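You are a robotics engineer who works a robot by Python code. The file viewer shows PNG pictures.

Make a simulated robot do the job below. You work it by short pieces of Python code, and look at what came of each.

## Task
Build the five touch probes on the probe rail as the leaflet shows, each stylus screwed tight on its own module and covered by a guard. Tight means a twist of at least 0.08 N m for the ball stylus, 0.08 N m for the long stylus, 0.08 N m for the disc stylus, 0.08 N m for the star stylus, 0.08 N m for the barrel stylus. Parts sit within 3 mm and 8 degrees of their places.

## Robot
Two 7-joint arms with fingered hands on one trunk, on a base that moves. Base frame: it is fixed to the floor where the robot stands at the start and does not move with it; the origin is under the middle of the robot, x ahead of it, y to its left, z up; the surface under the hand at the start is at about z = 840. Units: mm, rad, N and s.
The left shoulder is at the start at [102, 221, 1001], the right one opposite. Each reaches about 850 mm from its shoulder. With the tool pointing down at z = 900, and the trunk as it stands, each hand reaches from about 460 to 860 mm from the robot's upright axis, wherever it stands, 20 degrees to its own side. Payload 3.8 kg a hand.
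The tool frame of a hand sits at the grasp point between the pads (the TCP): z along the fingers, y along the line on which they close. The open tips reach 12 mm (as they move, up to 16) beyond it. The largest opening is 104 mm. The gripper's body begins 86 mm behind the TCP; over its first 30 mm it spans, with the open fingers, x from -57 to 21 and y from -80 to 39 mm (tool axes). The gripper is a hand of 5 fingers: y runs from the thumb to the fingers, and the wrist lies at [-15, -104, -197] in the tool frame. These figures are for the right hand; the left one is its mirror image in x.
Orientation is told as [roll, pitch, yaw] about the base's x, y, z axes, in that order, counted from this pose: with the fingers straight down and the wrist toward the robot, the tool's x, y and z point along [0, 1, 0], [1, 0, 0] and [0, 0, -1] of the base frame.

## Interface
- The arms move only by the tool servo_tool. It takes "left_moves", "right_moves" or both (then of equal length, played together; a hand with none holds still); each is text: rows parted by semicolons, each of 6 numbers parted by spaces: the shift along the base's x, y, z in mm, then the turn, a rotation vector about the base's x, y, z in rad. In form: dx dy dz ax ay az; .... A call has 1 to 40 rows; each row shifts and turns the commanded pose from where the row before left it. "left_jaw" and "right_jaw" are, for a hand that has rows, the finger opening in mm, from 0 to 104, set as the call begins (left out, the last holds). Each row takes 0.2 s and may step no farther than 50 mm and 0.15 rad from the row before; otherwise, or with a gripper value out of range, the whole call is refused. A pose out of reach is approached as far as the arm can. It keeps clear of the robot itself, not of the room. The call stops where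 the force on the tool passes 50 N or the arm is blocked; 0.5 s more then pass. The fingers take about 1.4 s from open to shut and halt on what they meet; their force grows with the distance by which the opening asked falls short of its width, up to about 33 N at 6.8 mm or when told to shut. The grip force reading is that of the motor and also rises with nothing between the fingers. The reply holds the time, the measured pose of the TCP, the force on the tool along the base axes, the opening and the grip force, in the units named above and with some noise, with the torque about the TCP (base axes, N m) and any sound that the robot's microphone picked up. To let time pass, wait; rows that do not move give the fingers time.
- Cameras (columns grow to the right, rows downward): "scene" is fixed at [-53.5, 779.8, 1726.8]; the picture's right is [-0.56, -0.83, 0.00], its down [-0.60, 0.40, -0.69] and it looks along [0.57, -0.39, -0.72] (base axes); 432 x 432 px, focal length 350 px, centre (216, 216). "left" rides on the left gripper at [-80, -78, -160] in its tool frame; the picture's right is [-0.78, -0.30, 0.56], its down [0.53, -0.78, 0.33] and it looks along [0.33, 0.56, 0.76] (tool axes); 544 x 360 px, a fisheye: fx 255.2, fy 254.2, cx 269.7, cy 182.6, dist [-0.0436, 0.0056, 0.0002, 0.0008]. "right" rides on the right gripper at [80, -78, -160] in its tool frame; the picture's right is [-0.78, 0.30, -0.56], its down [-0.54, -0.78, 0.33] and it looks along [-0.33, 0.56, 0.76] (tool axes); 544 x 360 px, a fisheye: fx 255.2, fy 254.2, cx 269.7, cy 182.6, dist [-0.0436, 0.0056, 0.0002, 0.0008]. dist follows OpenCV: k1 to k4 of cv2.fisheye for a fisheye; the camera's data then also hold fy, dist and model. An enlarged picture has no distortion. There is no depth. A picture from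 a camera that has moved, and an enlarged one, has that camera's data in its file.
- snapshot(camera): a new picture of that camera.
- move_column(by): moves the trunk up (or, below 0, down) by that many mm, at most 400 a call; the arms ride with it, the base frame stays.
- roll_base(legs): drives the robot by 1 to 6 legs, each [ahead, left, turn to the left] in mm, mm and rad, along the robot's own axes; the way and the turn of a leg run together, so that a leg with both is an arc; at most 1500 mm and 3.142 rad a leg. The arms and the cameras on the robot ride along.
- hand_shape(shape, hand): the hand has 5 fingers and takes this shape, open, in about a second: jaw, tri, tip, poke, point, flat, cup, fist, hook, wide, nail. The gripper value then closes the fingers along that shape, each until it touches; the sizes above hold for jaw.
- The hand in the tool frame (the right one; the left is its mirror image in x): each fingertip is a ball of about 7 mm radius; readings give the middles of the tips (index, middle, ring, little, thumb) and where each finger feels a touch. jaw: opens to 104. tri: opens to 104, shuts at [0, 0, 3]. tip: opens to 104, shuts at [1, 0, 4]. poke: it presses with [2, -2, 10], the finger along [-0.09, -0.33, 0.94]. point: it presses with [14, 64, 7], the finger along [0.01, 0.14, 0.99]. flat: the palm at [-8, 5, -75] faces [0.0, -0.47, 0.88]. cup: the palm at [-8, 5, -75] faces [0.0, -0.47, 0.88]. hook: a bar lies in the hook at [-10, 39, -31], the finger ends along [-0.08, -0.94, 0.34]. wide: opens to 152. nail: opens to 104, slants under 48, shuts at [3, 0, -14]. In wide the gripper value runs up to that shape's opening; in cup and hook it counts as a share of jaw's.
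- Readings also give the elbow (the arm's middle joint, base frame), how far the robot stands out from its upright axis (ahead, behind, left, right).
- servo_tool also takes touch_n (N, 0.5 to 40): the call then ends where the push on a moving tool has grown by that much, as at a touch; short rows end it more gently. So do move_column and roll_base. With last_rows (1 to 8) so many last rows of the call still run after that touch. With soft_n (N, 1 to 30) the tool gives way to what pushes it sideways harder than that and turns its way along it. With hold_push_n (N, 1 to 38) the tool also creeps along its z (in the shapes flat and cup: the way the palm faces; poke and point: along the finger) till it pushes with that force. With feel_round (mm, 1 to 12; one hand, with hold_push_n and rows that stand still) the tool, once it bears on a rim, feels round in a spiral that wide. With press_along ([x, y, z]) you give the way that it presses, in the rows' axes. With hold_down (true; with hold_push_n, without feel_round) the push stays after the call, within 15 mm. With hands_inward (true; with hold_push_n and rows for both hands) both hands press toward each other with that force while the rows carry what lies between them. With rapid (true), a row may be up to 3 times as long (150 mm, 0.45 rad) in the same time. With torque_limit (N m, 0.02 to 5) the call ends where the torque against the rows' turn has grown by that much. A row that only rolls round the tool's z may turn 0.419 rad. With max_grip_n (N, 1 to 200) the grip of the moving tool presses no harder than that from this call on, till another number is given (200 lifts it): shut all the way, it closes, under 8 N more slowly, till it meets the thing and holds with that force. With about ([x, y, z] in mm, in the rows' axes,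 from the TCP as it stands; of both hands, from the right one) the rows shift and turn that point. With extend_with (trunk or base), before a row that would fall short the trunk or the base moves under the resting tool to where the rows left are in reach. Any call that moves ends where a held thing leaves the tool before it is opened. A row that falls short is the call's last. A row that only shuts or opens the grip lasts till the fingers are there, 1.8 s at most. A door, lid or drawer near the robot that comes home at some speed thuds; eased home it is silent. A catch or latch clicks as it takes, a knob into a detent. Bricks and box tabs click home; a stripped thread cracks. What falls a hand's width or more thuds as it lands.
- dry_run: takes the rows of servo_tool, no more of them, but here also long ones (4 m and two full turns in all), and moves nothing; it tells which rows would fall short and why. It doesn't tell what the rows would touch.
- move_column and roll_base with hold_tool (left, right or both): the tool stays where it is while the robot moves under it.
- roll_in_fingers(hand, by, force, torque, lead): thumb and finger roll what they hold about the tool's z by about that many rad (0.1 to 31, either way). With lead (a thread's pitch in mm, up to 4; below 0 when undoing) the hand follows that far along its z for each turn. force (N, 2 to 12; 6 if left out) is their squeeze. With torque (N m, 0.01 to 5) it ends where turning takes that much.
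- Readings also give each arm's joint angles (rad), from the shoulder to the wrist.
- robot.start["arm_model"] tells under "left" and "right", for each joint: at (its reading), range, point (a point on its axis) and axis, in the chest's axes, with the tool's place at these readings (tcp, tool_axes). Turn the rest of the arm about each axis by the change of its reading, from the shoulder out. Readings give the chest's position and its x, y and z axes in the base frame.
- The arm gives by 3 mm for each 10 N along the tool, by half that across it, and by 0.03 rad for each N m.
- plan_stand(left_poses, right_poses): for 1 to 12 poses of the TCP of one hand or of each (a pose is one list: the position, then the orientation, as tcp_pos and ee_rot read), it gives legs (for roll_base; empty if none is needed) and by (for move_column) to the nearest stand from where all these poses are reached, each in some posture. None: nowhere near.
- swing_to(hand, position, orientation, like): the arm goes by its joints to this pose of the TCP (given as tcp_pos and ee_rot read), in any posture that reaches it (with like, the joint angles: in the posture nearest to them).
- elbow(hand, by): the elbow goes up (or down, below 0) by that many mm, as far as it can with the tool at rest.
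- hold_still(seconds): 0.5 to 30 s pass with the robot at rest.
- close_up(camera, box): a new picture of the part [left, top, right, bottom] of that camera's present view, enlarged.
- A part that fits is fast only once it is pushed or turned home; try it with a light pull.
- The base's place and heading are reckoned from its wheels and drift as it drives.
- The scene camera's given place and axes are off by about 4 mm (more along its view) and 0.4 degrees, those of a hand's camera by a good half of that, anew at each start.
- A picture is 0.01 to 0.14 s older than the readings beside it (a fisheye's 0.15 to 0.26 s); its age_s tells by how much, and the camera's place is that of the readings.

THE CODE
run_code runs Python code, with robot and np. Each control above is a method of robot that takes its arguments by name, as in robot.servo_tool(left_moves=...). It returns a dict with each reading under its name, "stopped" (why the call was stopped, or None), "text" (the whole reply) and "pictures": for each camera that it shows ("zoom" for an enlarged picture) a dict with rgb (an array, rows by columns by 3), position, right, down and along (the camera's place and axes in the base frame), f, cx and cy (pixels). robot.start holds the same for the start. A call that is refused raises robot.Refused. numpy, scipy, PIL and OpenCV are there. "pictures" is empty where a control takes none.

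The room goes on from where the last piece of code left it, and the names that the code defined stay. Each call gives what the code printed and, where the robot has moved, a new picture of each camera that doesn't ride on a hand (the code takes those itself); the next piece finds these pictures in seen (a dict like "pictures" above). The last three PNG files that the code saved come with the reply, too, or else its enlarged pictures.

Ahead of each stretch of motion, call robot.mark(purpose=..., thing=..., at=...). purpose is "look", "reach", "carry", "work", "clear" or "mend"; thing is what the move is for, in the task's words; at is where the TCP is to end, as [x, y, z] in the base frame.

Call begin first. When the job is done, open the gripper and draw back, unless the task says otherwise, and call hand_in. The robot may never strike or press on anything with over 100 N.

Request:
begin()

```text
The code runs in /workdir/runs/start0.
time: 0.0
left_tcp_pos: [503.2, 316.2, 1133.7]
left_ee_rot: [0.0, 0.001, -0.001]
left_ft_force: [0.2, -0.7, -0.1]
left_ft_torque: [-0.01, -0.01, -0.02]
left_finger_gap: 103.6
left_grasp_force: 0.1
left_shape: jaw
left_fingertips: [[-5.5, 57.5, 3.3], [10.5, 59.5, 4.5], [28.0, 60.6, 0.2], [43.0, 56.9, -19.3], [0.1, -59.3, 1.9]]
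left_joint angles: [2.131, 1.021, -0.784, 1.686, 1.389, -2.011, 0.539]
left_elbow: [262.5, 460.2, 1058.1]
right_tcp_pos: [504.4, -121.6, 1170.1]
right_ee_rot: [-0.001, 0.002, -0.001]
right_ft_force: [-0.5, 0.4, -0.1]
right_ft_torque: [0.02, 0.03, 0.01]
right_finger_gap: 103.6
right_grasp_force: 0.1
right_shape: jaw
right_fingertips: [[5.9, 57.7, 2.9], [-10.3, 58.9, 3.2], [-28.0, 58.3, -0.4], [-43.3, 57.1, -18.8], [0.0, -59.2, 2.2]]
right_joint angles: [2.409, 0.579, -1.052, 1.573, -1.698, 2.009, -2.206]
right_elbow: [321.7, -361.4, 1142.3]
trunk travel left (down, up): [-100.0, 356.0]
robot x, y, heading: [1.4, -2.5, -0.005]
stands out: [580.0, 316.0, 536.0, 438.0]
chest position: [64.1, 0.7, 1014.3]
chest axes: [[0.9459, 0.0, -0.3246], [0.0, 1.0, -0.0001], [0.3246, 0.0001, 0.9459]]
at 0 s; pictures: scene
```

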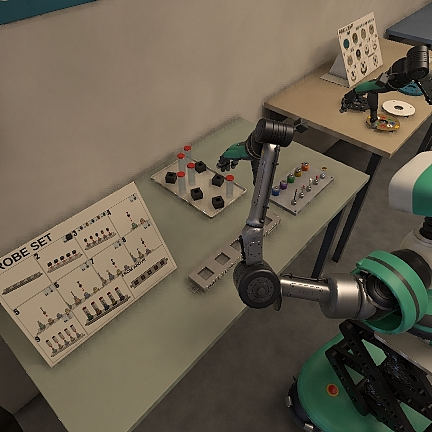

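```python
from PIL import Image
import json
print(robot.start.keys())
print({k:v for k,v in robot.start['pictures']['scene'].items() if k!='rgb'})
print(robot.start['arm_model'])
def sv(p,name):
    Image.fromarray(np.asarray(p['rgb']).astype('uint8')).save(name)
r=robot.close_up(camera='scene',box=[0,170,190,370]); sv(r['pictures']['zoom'],'a.png'); print(r['text']); print(r['pictures']['zoom']['rgb'].shape)
r=robot.snapshot(camera='left'); sv(r['pictures']['left'],'b.png')
r=robot.snapshot(camera='right'); sv(r['pictures']['right'],'c.png')
print({k:v for k,v in r['pictures']['right'].items() if k!='rgb'})
```

```text
dict_keys(['stopped', 'text', 'time', 'left_tcp_pos', 'left_ee_rot', 'left_ft_force', 'left_ft_torque', 'left_finger_gap', 'left_grasp_force', 'left_shape', 'left_fingertips', 'left_joint angles', 'left_elbow', 'right_tcp_pos', 'right_ee_rot', 'right_ft_force', 'right_ft_torque', 'right_finger_gap', 'right_grasp_force', 'right_shape', 'right_fingertips', 'right_joint angles', 'right_elbow', 'trunk travel left (down, up)', 'robot x, y, heading', 'stands out', 'chest position', 'chest axes', 'pictures', 'arm_model'])
{'position': array([ -53.5,  779.8, 1726.8]), 'right': array([-0.5579, -0.8299,  0.    ]), 'down': array([-0.5988,  0.4025, -0.6924]), 'along': array([ 0.5747, -0.3863, -0.7215]), 'f': 349.7, 'cx': 216.0, 'cy': 216.0, 'age_s': 0.048}
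{'left': {'at': [2.13052, 1.02137, -0.78453, 1.68564, 1.38911, -2.0101, 0.53861], 'range': [[-1.15192, 2.96706], [-0.40143, 2.56563], [-2.56563, 2.56563], [0.03491, 2.51327], [-2.86234, 2.86234], [-2.00713, 2.00713], [-3.00197, 3.00197]], 'point': [[39.6, 152.0, 0.2], [39.6, 221.0, 0.2], [78.3, 295.8, 24.5], [172.8, 459.2, 108.4], [194.9, 434.2, 212.2], [213.4, 330.7, 408.9], [258.9, 330.7, 378.1]], 'axis': [[0.0, -1.0, -0.0001], [-0.5312, -0.0001, 0.8472], [-0.4425, -0.8528, -0.2775], [0.8867, -0.3696, -0.2779], [-0.0828, 0.4643, -0.8818], [-0.2872, -0.8584, -0.425], [-0.8285, -0.0001, 0.56]], 'slides': [False, False, False, False, False, False, False], 'tcp': [376.2, 315.7, 256.2], 'tool_axes': [[-0.0001, 1.0, 0.0001], [0.9458, 0.0001, 0.3246], [0.3246, 0.0001, -0.9458]]}, 'right': {'at': [2.40786, 0.57893, -1.05296, 1.57341, -1.69733, 2.00957, -2.20627], 'range': [[-1.15192, 2.96706], [-0.40143, 2.56563], [-2.56563, 2.56563], [0.03491, 2.51327], [-2.86234, 2.86234], [-2.00713, 2.00713], [-3.00197, 3.00197]], 'point': [[39.6, -152.1, 0.2], [39.6, -221.2, 0.2], [88.7, -269.1, 54.6], [201.8, -359.4, 202.0], [213.0, -299.1, 292.1], [201.6, -136.6, 444.4], [247.2, -136.6, 413.6]], 'axis': [[0.0, -1.0, -0.0001], [0.7429, 0.0001, -0.6694], [0.5603, -0.5472, 0.6218], [-0.8268, -0.4143, 0.3805], [-0.0509, 0.7286, 0.683], [-0.4513, 0.5933, -0.6666], [0.8281, 0.0002, -0.5606]], 'slides': [False, False, False, False, False, False, False], 'tcp': [364.4, -121.6, 291.7], 'tool_axes': [[-0.0004, 1.0, -0.0002], [0.9461, 0.0004, 0.324], [0.324, -0.0001, -0.9461]]}}
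2.16 times; it has an f, cx and cy of its own
(432, 432, 3)
{'position': array([ 426.4,  -40.8, 1332.1]), 'right': array([ 0.2976, -0.7756,  0.5567]), 'down': array([-0.7762, -0.5361, -0.3318]), 'along': array([ 0.5558, -0.3334, -0.7615]), 'f': 255.2, 'cx': 269.7, 'cy': 182.6, 'fy': 254.2, 'dist': array([-0.0436,  0.0056,  0.0002,  0.0008]), 'model': 'fisheye', 'age_s': 0.201}
at 0 s; pictures: a.png, b.png, c.png
```

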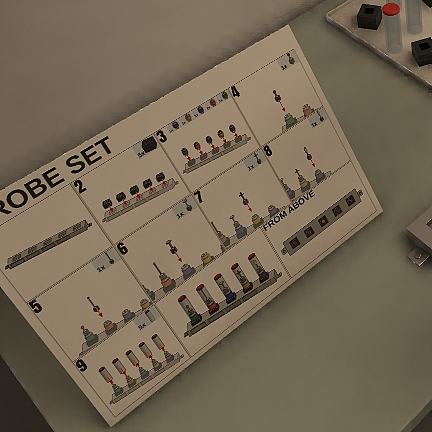

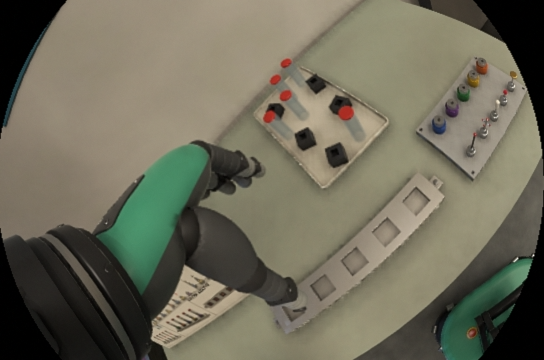

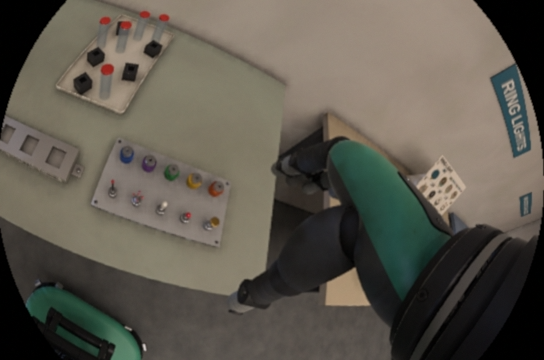

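```python
def zoom(cam,box,name=None,scale=2):
    r=robot.close_up(camera=cam,box=[int(b) for b in box]); p=r['pictures']['zoom']
    if name:
        im=Image.fromarray(np.asarray(p['rgb']).astype('uint8'))
        if scale!=1: im=im.resize((im.width*scale,im.height*scale),Image.LANCZOS)
        im.save(name)
    return p
zoom('scene',[0,225,80,305],'a.png')
zoom('scene',[65,185,145,265],'b.png')
zoom('scene',[25,285,105,365],'c.png')
```

```text
at 0 s; pictures: a.png, b.png, c.png
```

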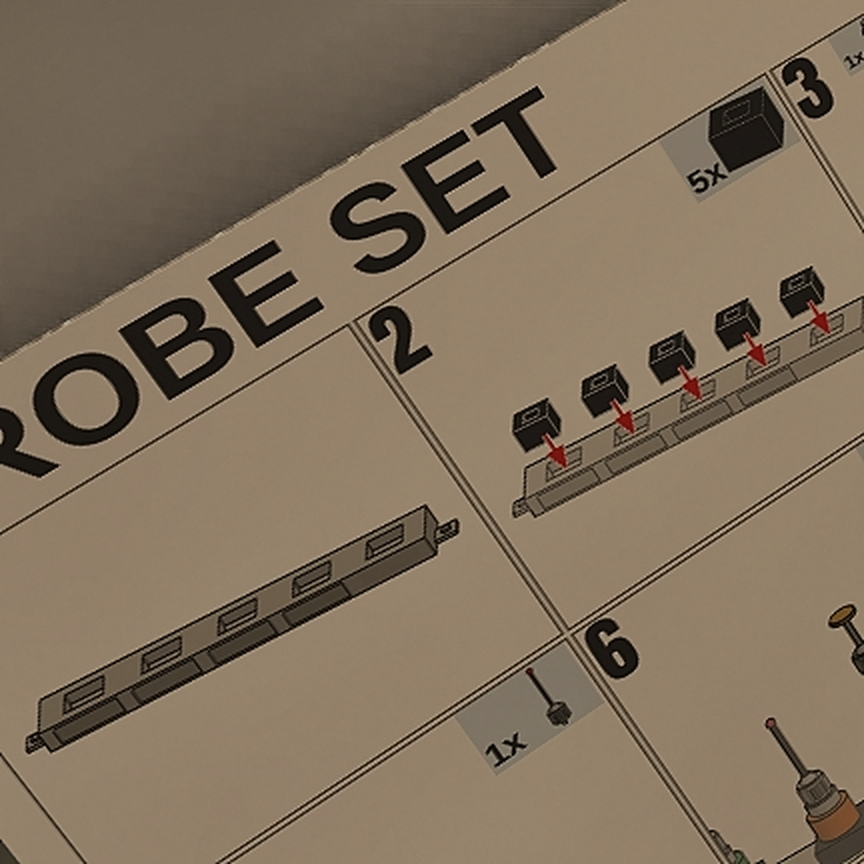

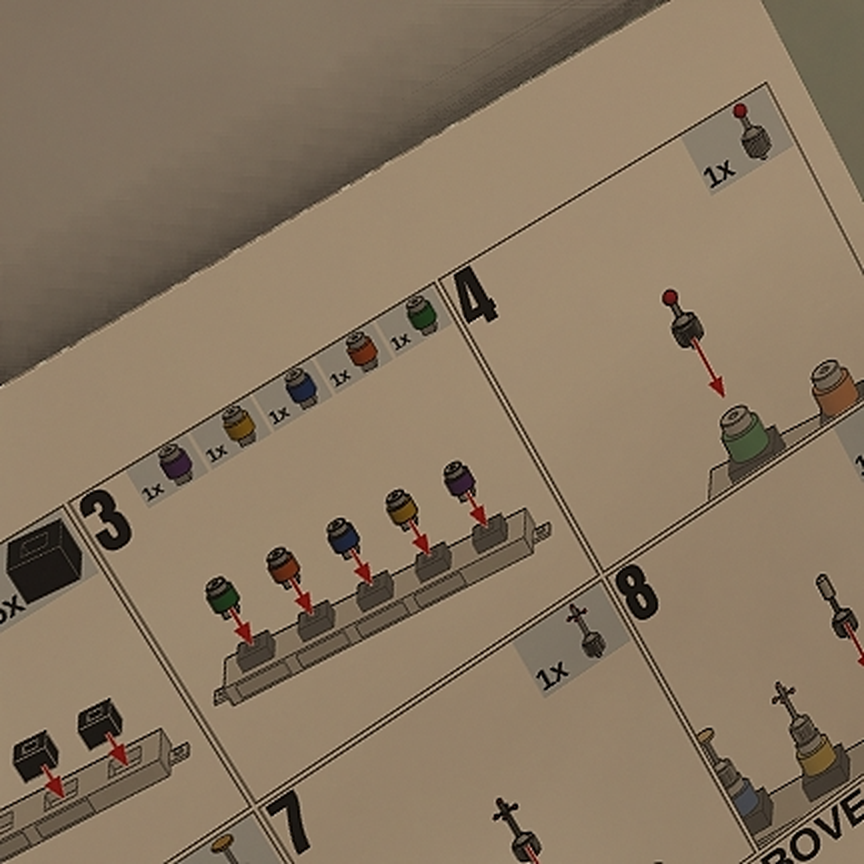

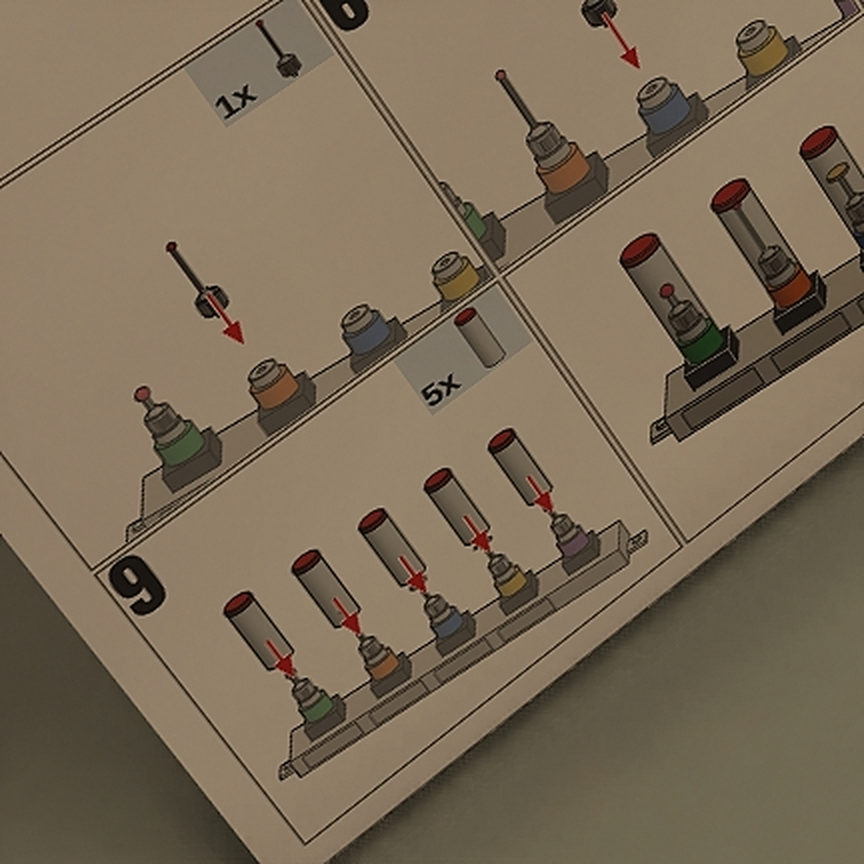

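```python
zoom('scene',[60,235,132,307],'a.png')
zoom('scene',[70,275,142,347],'b.png')
zoom('scene',[105,222,177,294],'c.png')
```

```text
at 0 s; pictures: a.png, b.png, c.png
```

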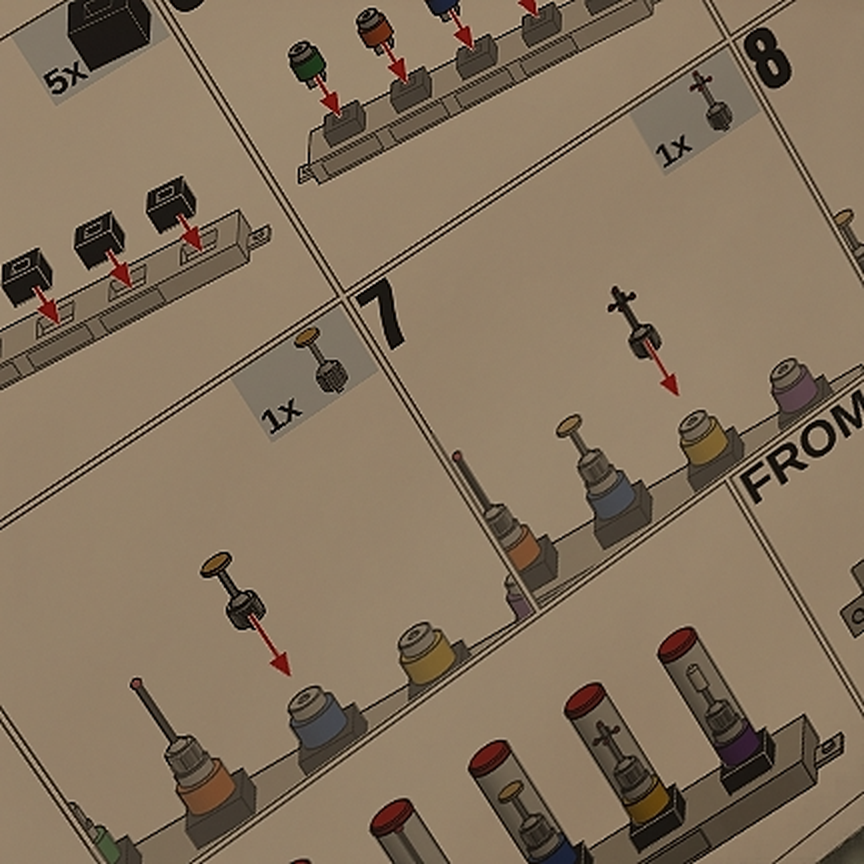

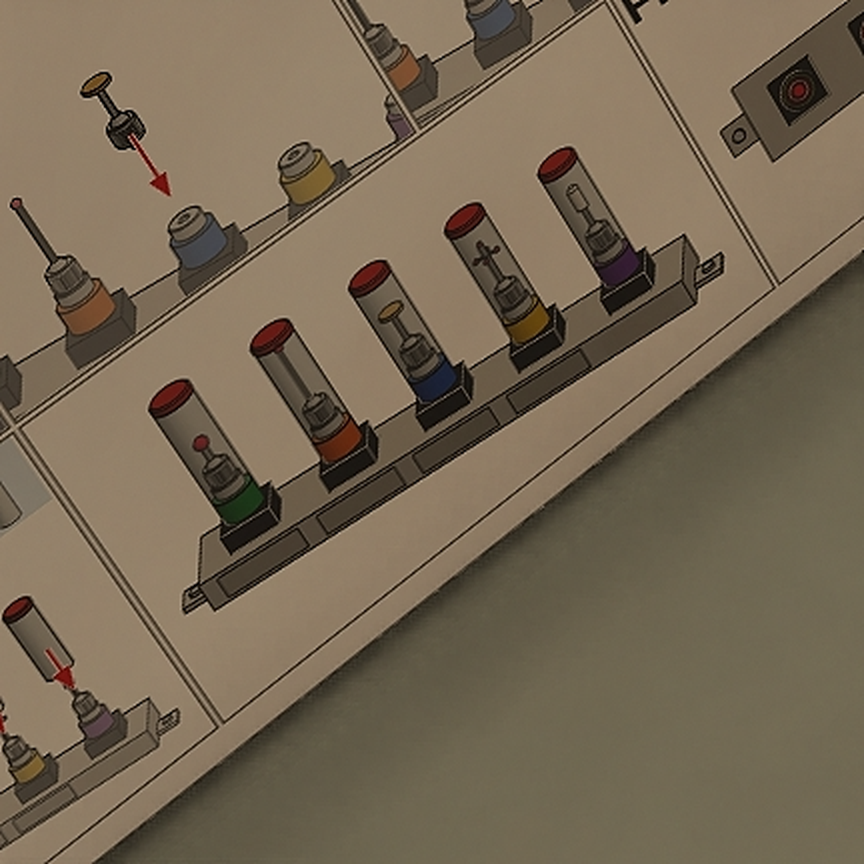

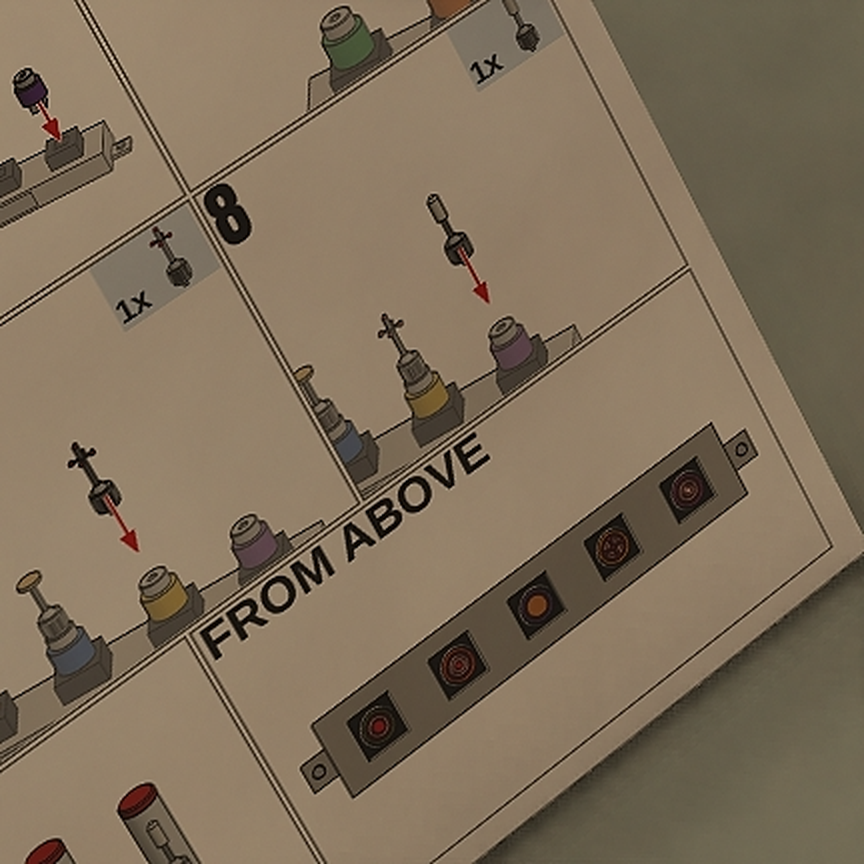

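```python
zoom('scene',[148,130,252,234],'a.png')
zoom('scene',[262,150,338,226],'b.png')
zoom('scene',[182,200,286,304],'c.png')
```

```text
at 0 s; pictures: a.png, b.png, c.png
```

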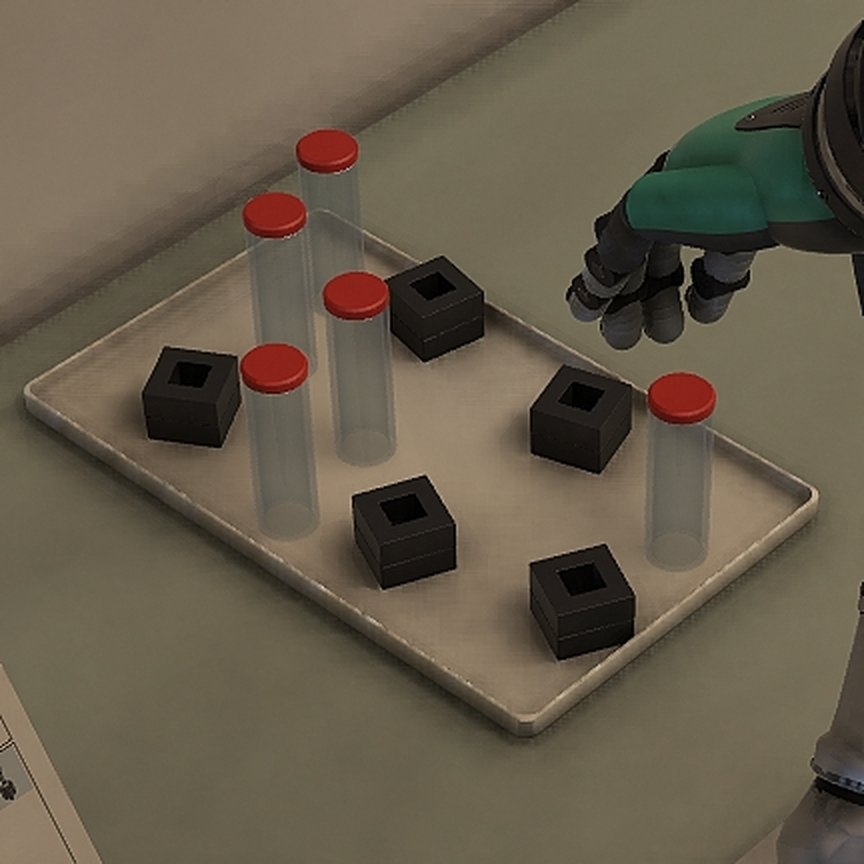

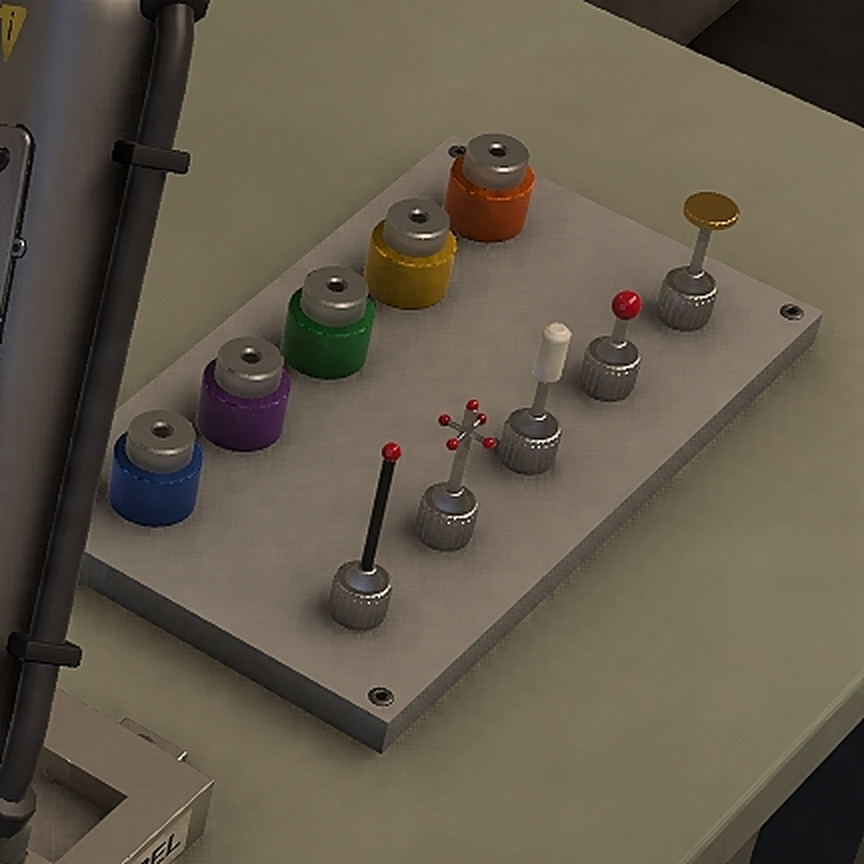

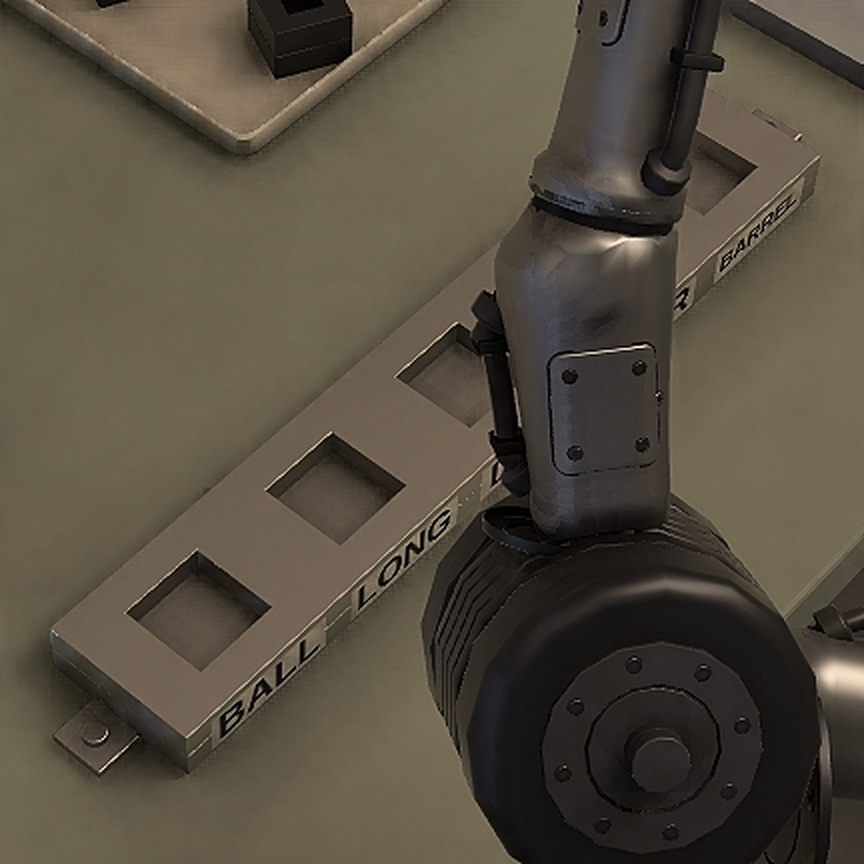

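```python
import pickle, cv2
from scipy.spatial.transform import Rotation as Rot
from scipy.optimize import least_squares
P={}
def Z(key,cam,box,name=None,scale=2):
    p=zoom(cam,box,name,scale); P[key]=p; return p
p=Z('L_tray','left',[245,50,395,200],'a.png'); print({k:v for k,v in p.items() if k!='rgb'},p['rgb'].shape)
Z('R_tray','right',[50,0,180,130],'b.png')
Z('R_stand','right',[85,115,240,270],'c.png')
```

```text
{'position': array([ 426.9,  234.9, 1293.3]), 'right': array([-0.2954, -0.776 , -0.5572]), 'down': array([-0.7781,  0.5339, -0.331 ]), 'along': array([ 0.5544,  0.3358, -0.7615]), 'f': 745.3, 'cx': 82.7, 'cy': 487.7, 'age_s': 0.231} (544, 544, 3)
at 0 s; pictures: a.png, b.png, c.png
```

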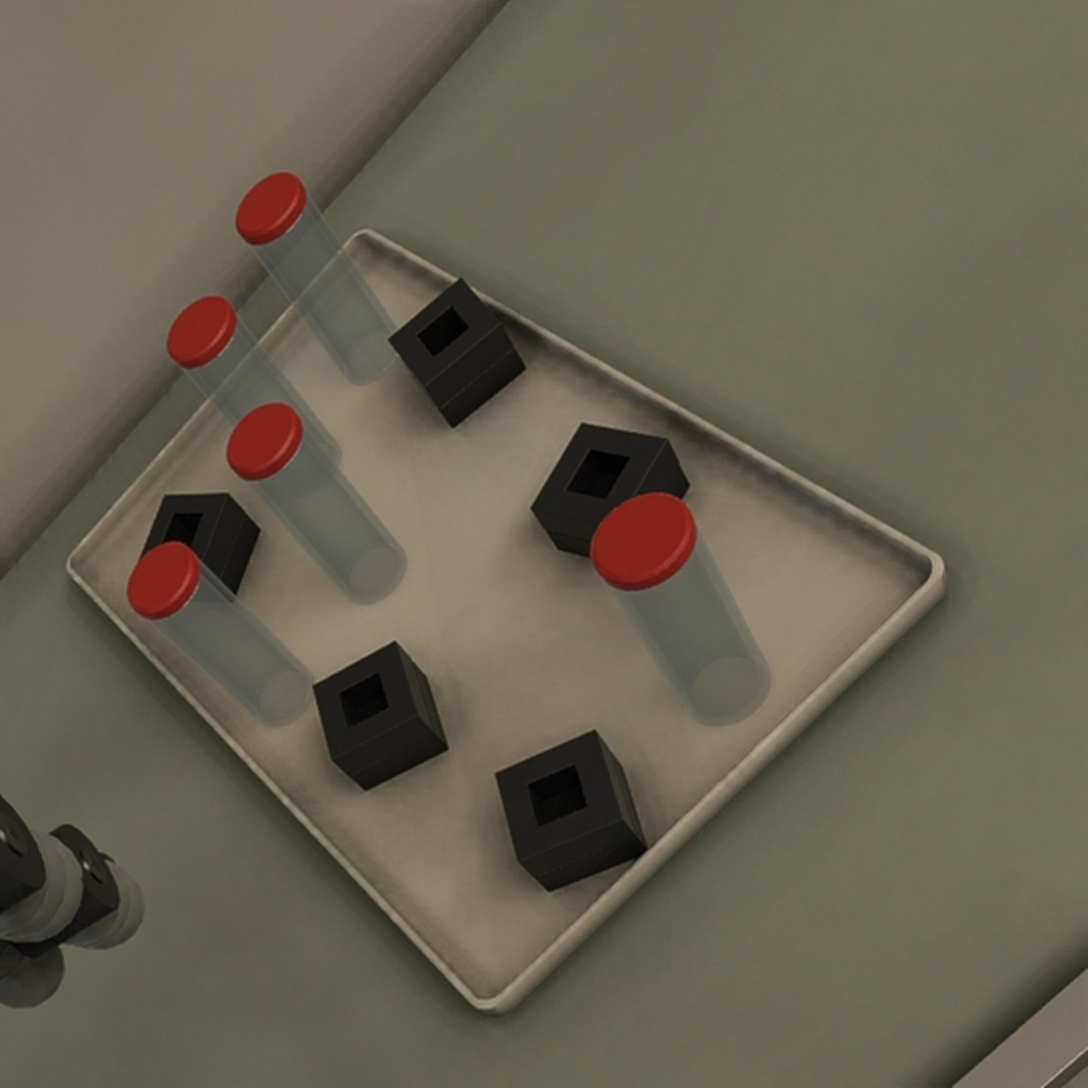

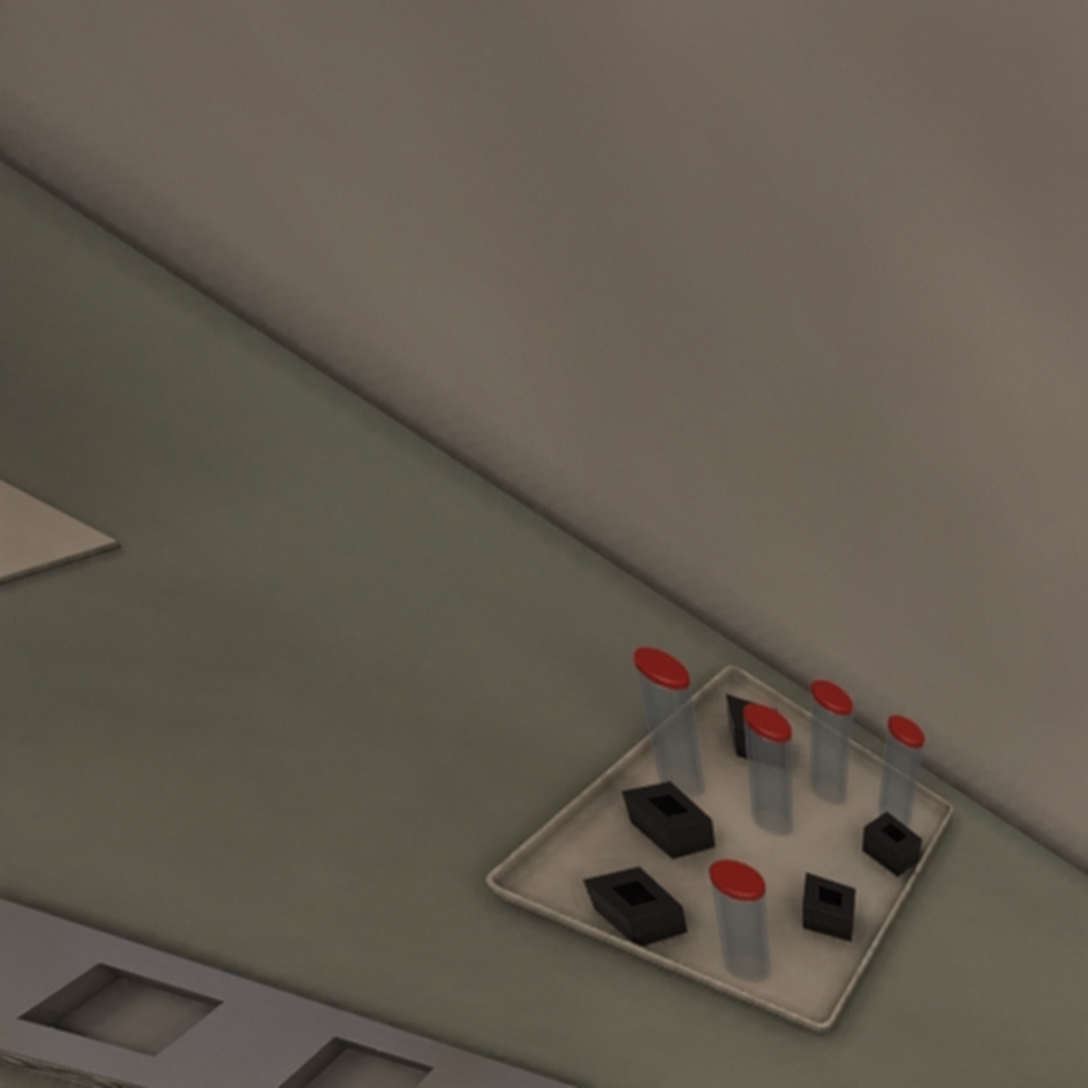

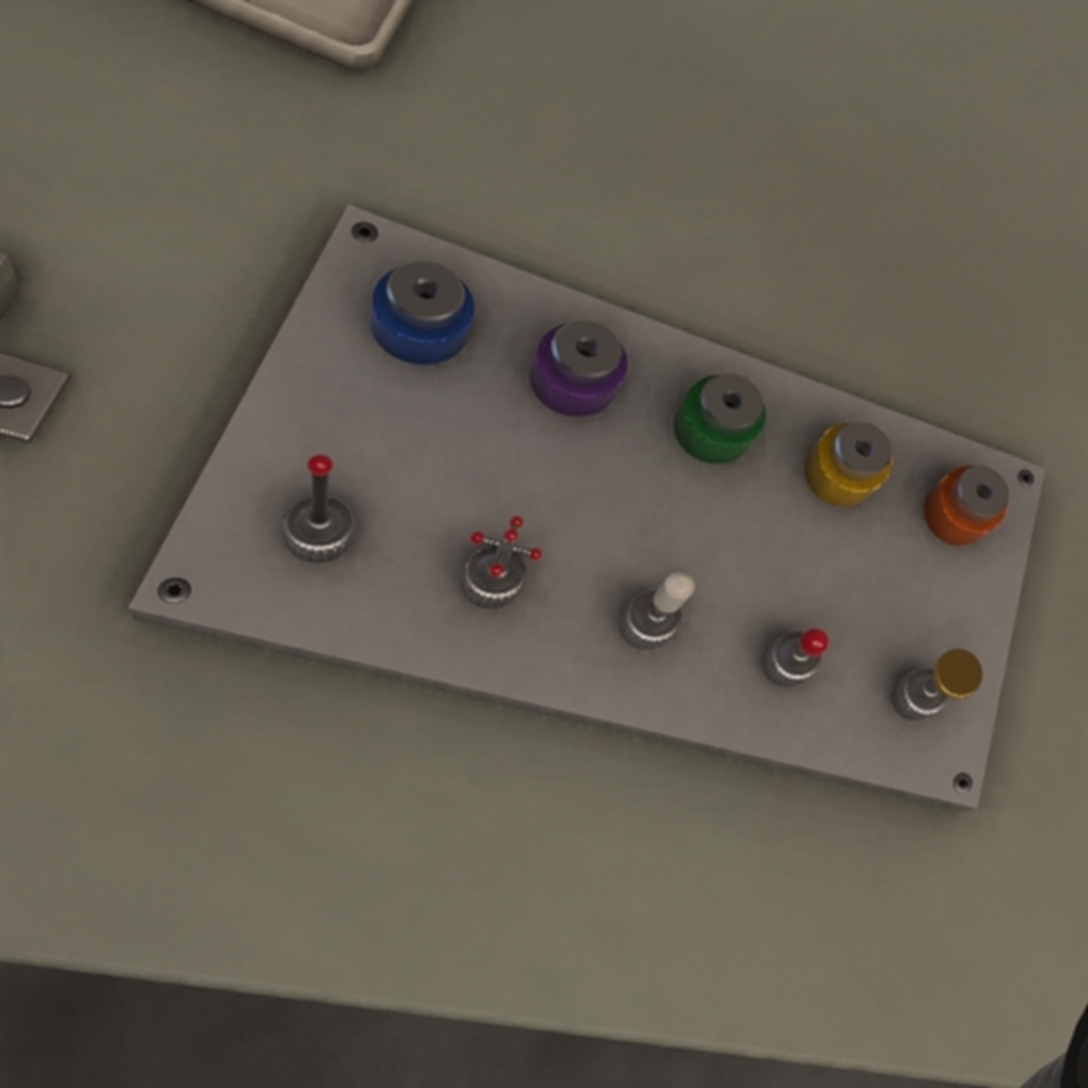

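```python
Z('S_tray','scene',[148,130,252,234])
Z('S_stand','scene',[262,150,338,226])
Z('S_rail','scene',[182,200,286,304])
Z('L_rail','left',[270,165,450,345],'a.png')
Z('L_stand','left',[415,60,520,180],'b.png')
Z('R_rail','right',[15,110,85,190],'c.png')
for k in P: print(k,P[k]['f'],P[k]['cx'],P[k]['cy'],P[k]['position'])
```

```text
L_tray 745.3 82.7 487.7 [ 426.9  234.9 1293.3]
R_tray 282.8 606.3 606.3 [ 426.4  -40.8 1332.1]
R_stand 634.6 618.3 235.6 [ 426.4  -40.8 1332.1]
S_tray 1452.5 282.5 357.2 [ -53.5  779.8 1726.8]
S_stand 1987.6 -261.5 375.2 [ -53.5  779.8 1726.8]
S_rail 1452.5 141.2 66.5 [ -53.5  779.8 1726.8]
L_rail 483.4 -0.7 46.6 [ 426.9  234.9 1293.3]
L_stand 255.0 -3.1 546.8 [ 426.9  234.9 1293.3]
R_rail 605.0 1096.5 413.8 [ 426.4  -40.8 1332.1]
at 0 s; pictures: a.png, b.png, c.png
```

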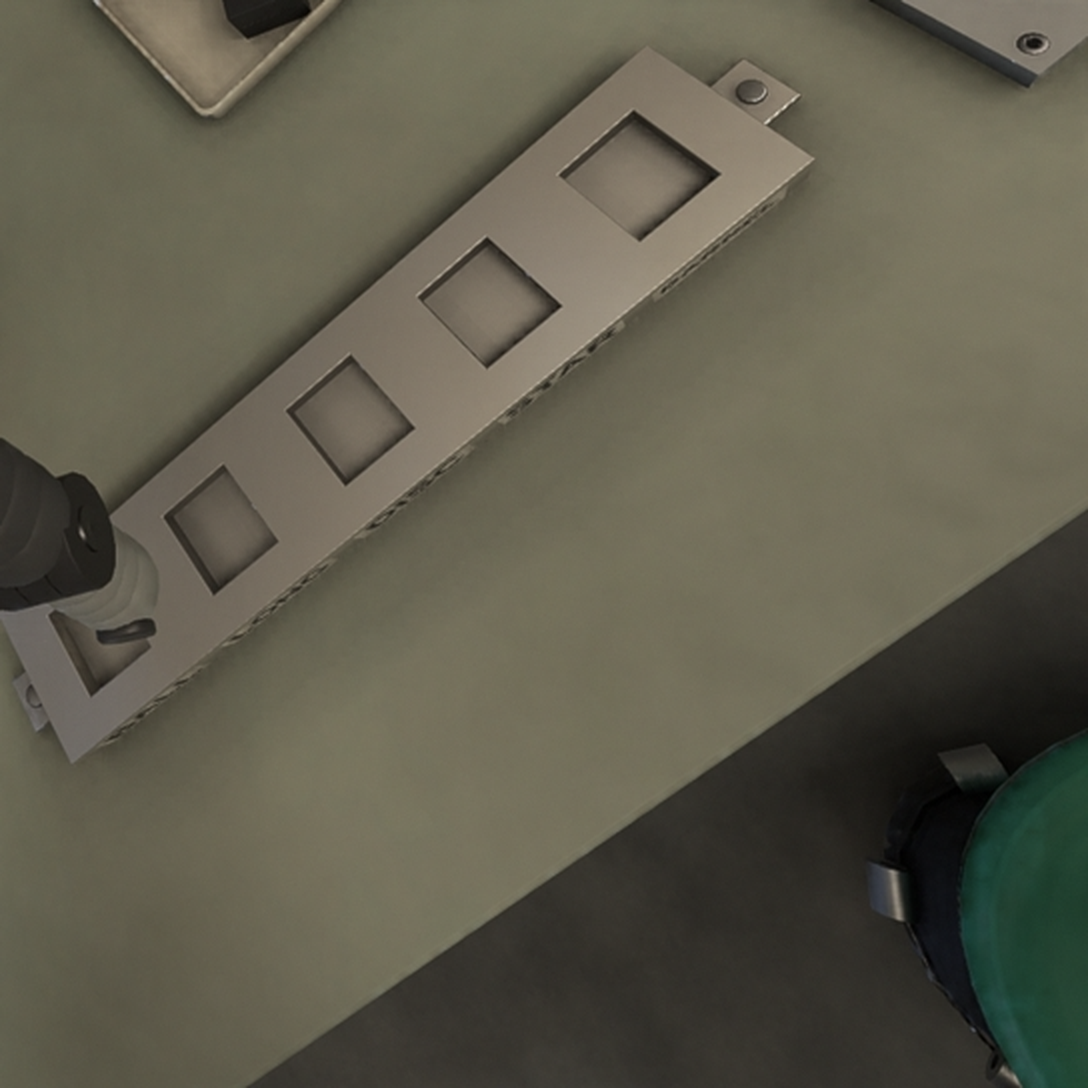

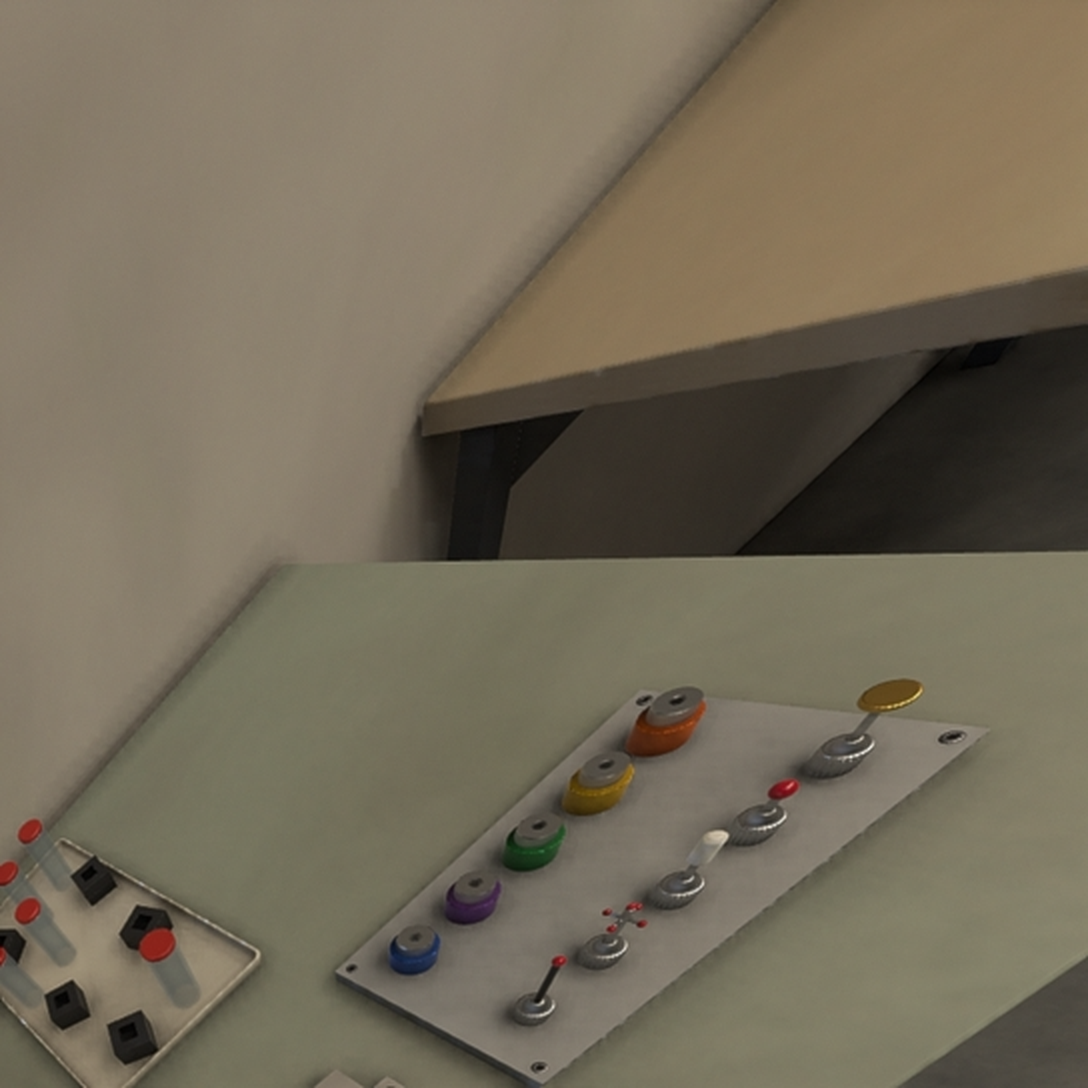

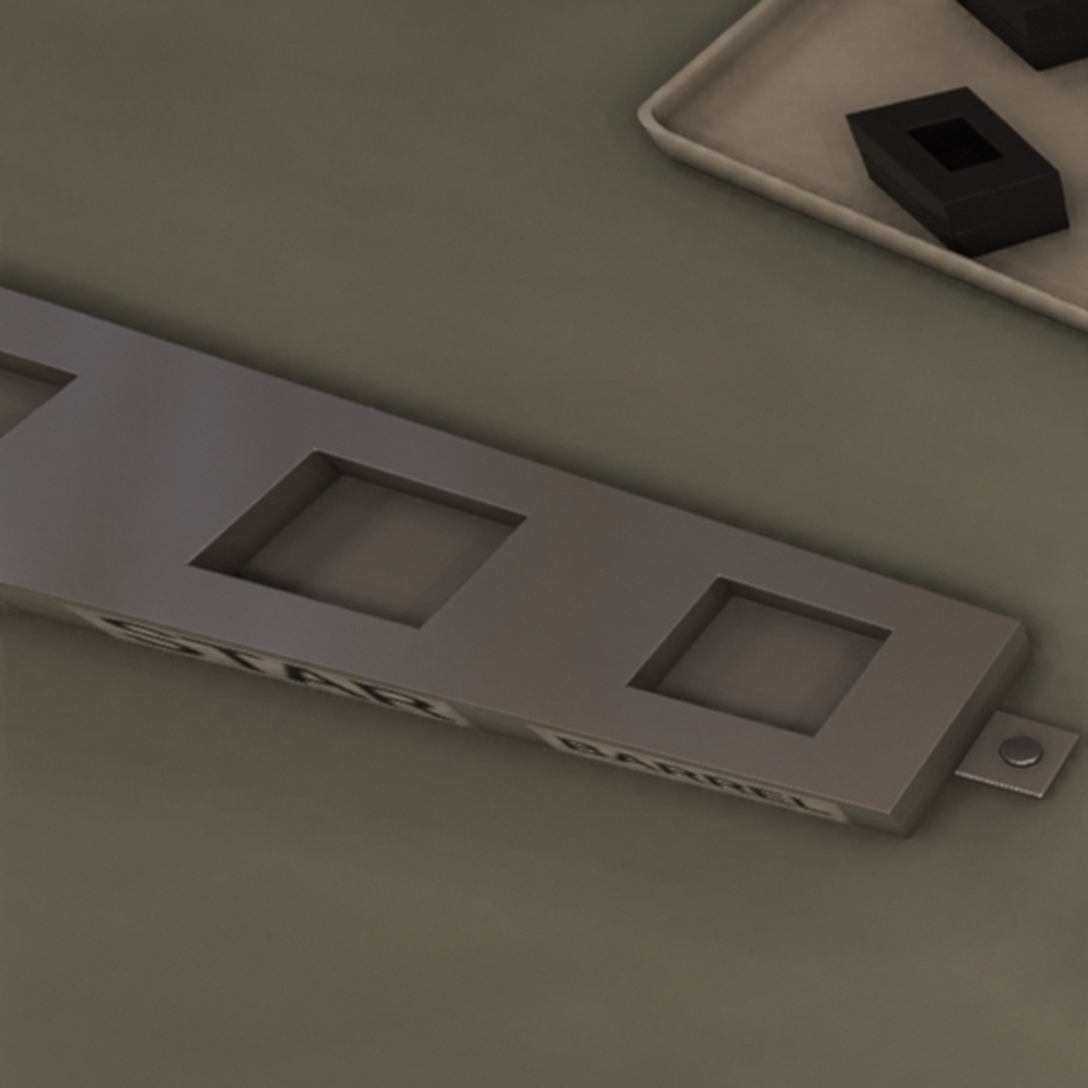

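```python
def Rc(p): 
    R=np.array([p['right'],p['down'],p['along']]).T
    u,s,vt=np.linalg.svd(R); return u@vt
def ray(p,u,v,s=2):
    d=Rc(p)@np.array([(u/s-p['cx'])/p['f'],(v/s-p['cy'])/p['f'],1.]); return d/np.linalg.norm(d)
def proj(p,X,s=2):
    X=np.atleast_2d(X); c=(X-p['position'])@Rc(p)
    return np.c_[c[:,0]/c[:,2]*p['f']+p['cx'],c[:,1]/c[:,2]*p['f']+p['cy']]*s
def onz(p,u,v,z,s=2):
    d=ray(p,u,v,s); return p['position']+d*(z-p['position'][2])/d[2]
def tri(obs,s=2):
    A=np.zeros((3,3));b=np.zeros(3)
    for p,u,v in obs:
        d=ray(p,u,v,s);M=np.eye(3)-np.outer(d,d);A+=M;b+=M@p['position']
    X=np.linalg.solve(A,b)
    return X,[np.linalg.norm(np.cross(X-p['position'],ray(p,u,v,s))) for p,u,v in obs]
O={
'scr_FL':[('R_stand',364,232),('L_stand',350,968)],
'scr_FR':[('S_stand',457,151),('R_stand',1025,477),('L_stand',644,700)],
'scr_NR':[('S_stand',792,311),('R_stand',962,782),('L_stand',952,737)],
'scr_NL':[('S_stand',380,695),('R_stand',174,590),('L_stand',538,1067),('L_rail',1033,43)],
'blue':[('S_stand',162,430),('R_stand',425,288),('L_stand',416,937)],
'purple':[('S_stand',251,357),('R_stand',587,347),('L_stand',476,884)],
'green':[('S_stand',338,285),('R_stand',731,400),('L_stand',539,826)],
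'yellow':[('S_stand',418,217),('R_stand',863,448),('L_stand',606,766)],
'orange':[('S_stand',498,151),('R_stand',984,491),('L_stand',678,701)],
'long':[('S_stand',392,451),('R_stand',320,465),('L_stand',559,961)],
'star':[('S_stand',473,405),('R_stand',511,536),('L_stand',631,907)],
'barrel':[('S_stand',557,330),('R_stand',679,584),('L_stand',716,836)],
'ball':[('S_stand',626,304),('R_stand',814,642),('L_stand',784,789)],
'disc':[('S_stand',712,208),('R_stand',958,672),('L_stand',890,694)],
'p4FR':[('L_rail',634,111),('R_rail',893,631)],
'p4NR':[('L_rail',720,174),('R_rail',814,736),('S_rail',758,168)],
'p4NL':[('L_rail',640,240),('R_rail',626,686),('S_rail',705,214)],
'p4FL':[('L_rail',559,175),('R_rail',720,576)],
'p3FR':[('L_rail',487,237),('R_rail',528,517)],
'p3NR':[('L_rail',561,306),('R_rail',420,628)],
'p3NL':[('L_rail',487,367),('R_rail',188,565)],
'p3FL':[('L_rail',418,296),('R_rail',315,449)],
'p2FR':[('L_rail',350,354),('R_rail',78,376),('S_rail',457,322)],
'p2FL':[('L_rail',287,410),('S_rail',396,376)],
'p1FR':[('L_rail',223,465),('S_rail',332,432)],
'p1NR':[('L_rail',278,540),('S_rail',405,485)],
'p1NL':[('L_rail',214,594),('S_rail',333,544)],
'p1FL':[('L_rail',165,517),('S_rail',265,489)],
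'p0NL':[('L_rail',91,696),('S_rail',198,670)],
'G0':[('S_tray',681,395),('L_tray',642,539),('R_tray',737,878)],
'G1':[('S_tray',274,365),('L_tray',162,579),('R_tray',661,665)],
'G2':[('S_tray',356,292),('L_tray',263,439),('R_tray',767,720)],
'G3':[('S_tray',274,212),('L_tray',200,330),('R_tray',832,695)],
'G4':[('S_tray',327,148),('L_tray',269,206),('R_tray',906,729)],
'H0':[('S_tray',581,579),('L_tray',557,794),('R_tray',633,893),('R_rail',954,142)],
'H1':[('S_tray',403,508),('L_tray',363,699),('R_tray',669,804)],
'H2':[('S_tray',582,396),('L_tray',598,473),('R_tray',831,896)],
'H3':[('S_tray',433,286),('L_tray',442,331),('R_tray',894,832)],
'H4':[('S_tray',191,374),('L_tray',183,526)],
}
for k,o in O.items():
    X,e=tri([(P[a],u,v) for a,u,v in o]); print(k,X.round(1),np.round(e,1))
```

```text
scr_FL [650.6  94.2 847.5] [1.2 1.2]
scr_FR [ 714.1 -161.5  837.7] [6.  2.8 3.7]
scr_NR [ 581.1 -195.5  836.1] [3.7 1.9 3.6]
scr_NL [517.9  60.3 843.7] [5.  2.1 2.9 2.5]
blue [628.   60.  874.8] [5.9 2.8 3.4]
purple [640.8  10.1 872.6] [5.8 3.  3. ]
green [653.2 -39.6 871.9] [6.  2.7 3.5]
yellow [666.7 -90.2 869.4] [5.5 2.7 3.2]
orange [ 680.  -141.4  867.7] [5.7 2.9 3.3]
long [549.8  40.3 912.4] [4.7 1.9 3.4]
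star [562.6  -9.7 897.2] [4.6 1.9 3.4]
barrel [575.1 -59.5 896.3] [4.6 2.  3.5]
ball [ 588.1 -110.5  874.4] [4.2 1.9 3.5]
disc [ 601.2 -161.2  884.3] [4.6 2.1 3.7]
p4FR [558.5 171.9 859.1] [0.8 0.8]
p4NR [520.9 162.7 855.2] [3.7 2.3 5.3]
p4NL [511.6 198.5 857.3] [3.9 1.8 5. ]
p4FL [549.5 208.1 860.2] [0.9 0.9]
p3FR [540.3 244.  861. ] [1.1 1.1]
p3NR [504.5 235.6 860.4] [1.3 1.3]
p3NL [495.4 270.9 862.1] [1.6 1.6]
p3FL [531.3 279.4 863. ] [1.1 1.1]
p2FR [520.9 316.1 858.8] [3.7 2.  5.1]
p2FL [512.6 350.6 855.5] [4. 4.]
p1FR [503.2 387.2 857. ] [4.1 4.1]
p1NR [468.1 378.4 855.5] [4. 4.]
p1NL [460.  415.3 855.3] [2.8 2.8]
p1FL [494.5 422.7 856.9] [3.5 3.5]
p0NL [441.5 486.5 857.2] [3.5 3.5]
G0 [719.6 204.9 929.6] [6.9 3.2 3.8]
G1 [832.9 339.1 931.9] [7.6 2.5 5.2]
G2 [856.8 283.5 931.9] [7.7 2.6 5.2]
G3 [929.8 283.3 931.5] [8.3 2.6 5.9]
G4 [959.8 237.3 931.6] [8.7 2.9 6.2]
H0 [703.7 267.7 867.9] [7.7 2.9 2.1 2.8]
H1 [785.  307.4 868.4] [7.7 3.1 4.6]
H2 [806.8 197.4 866.3] [8.2 3.6 4.7]
H3 [914.3 210.7 868. ] [9.  3.7 5.6]
H4 [916.4 339.3 868.5] [6.3 6.3]
at 0 s; pictures: none, as the robot has not moved
```

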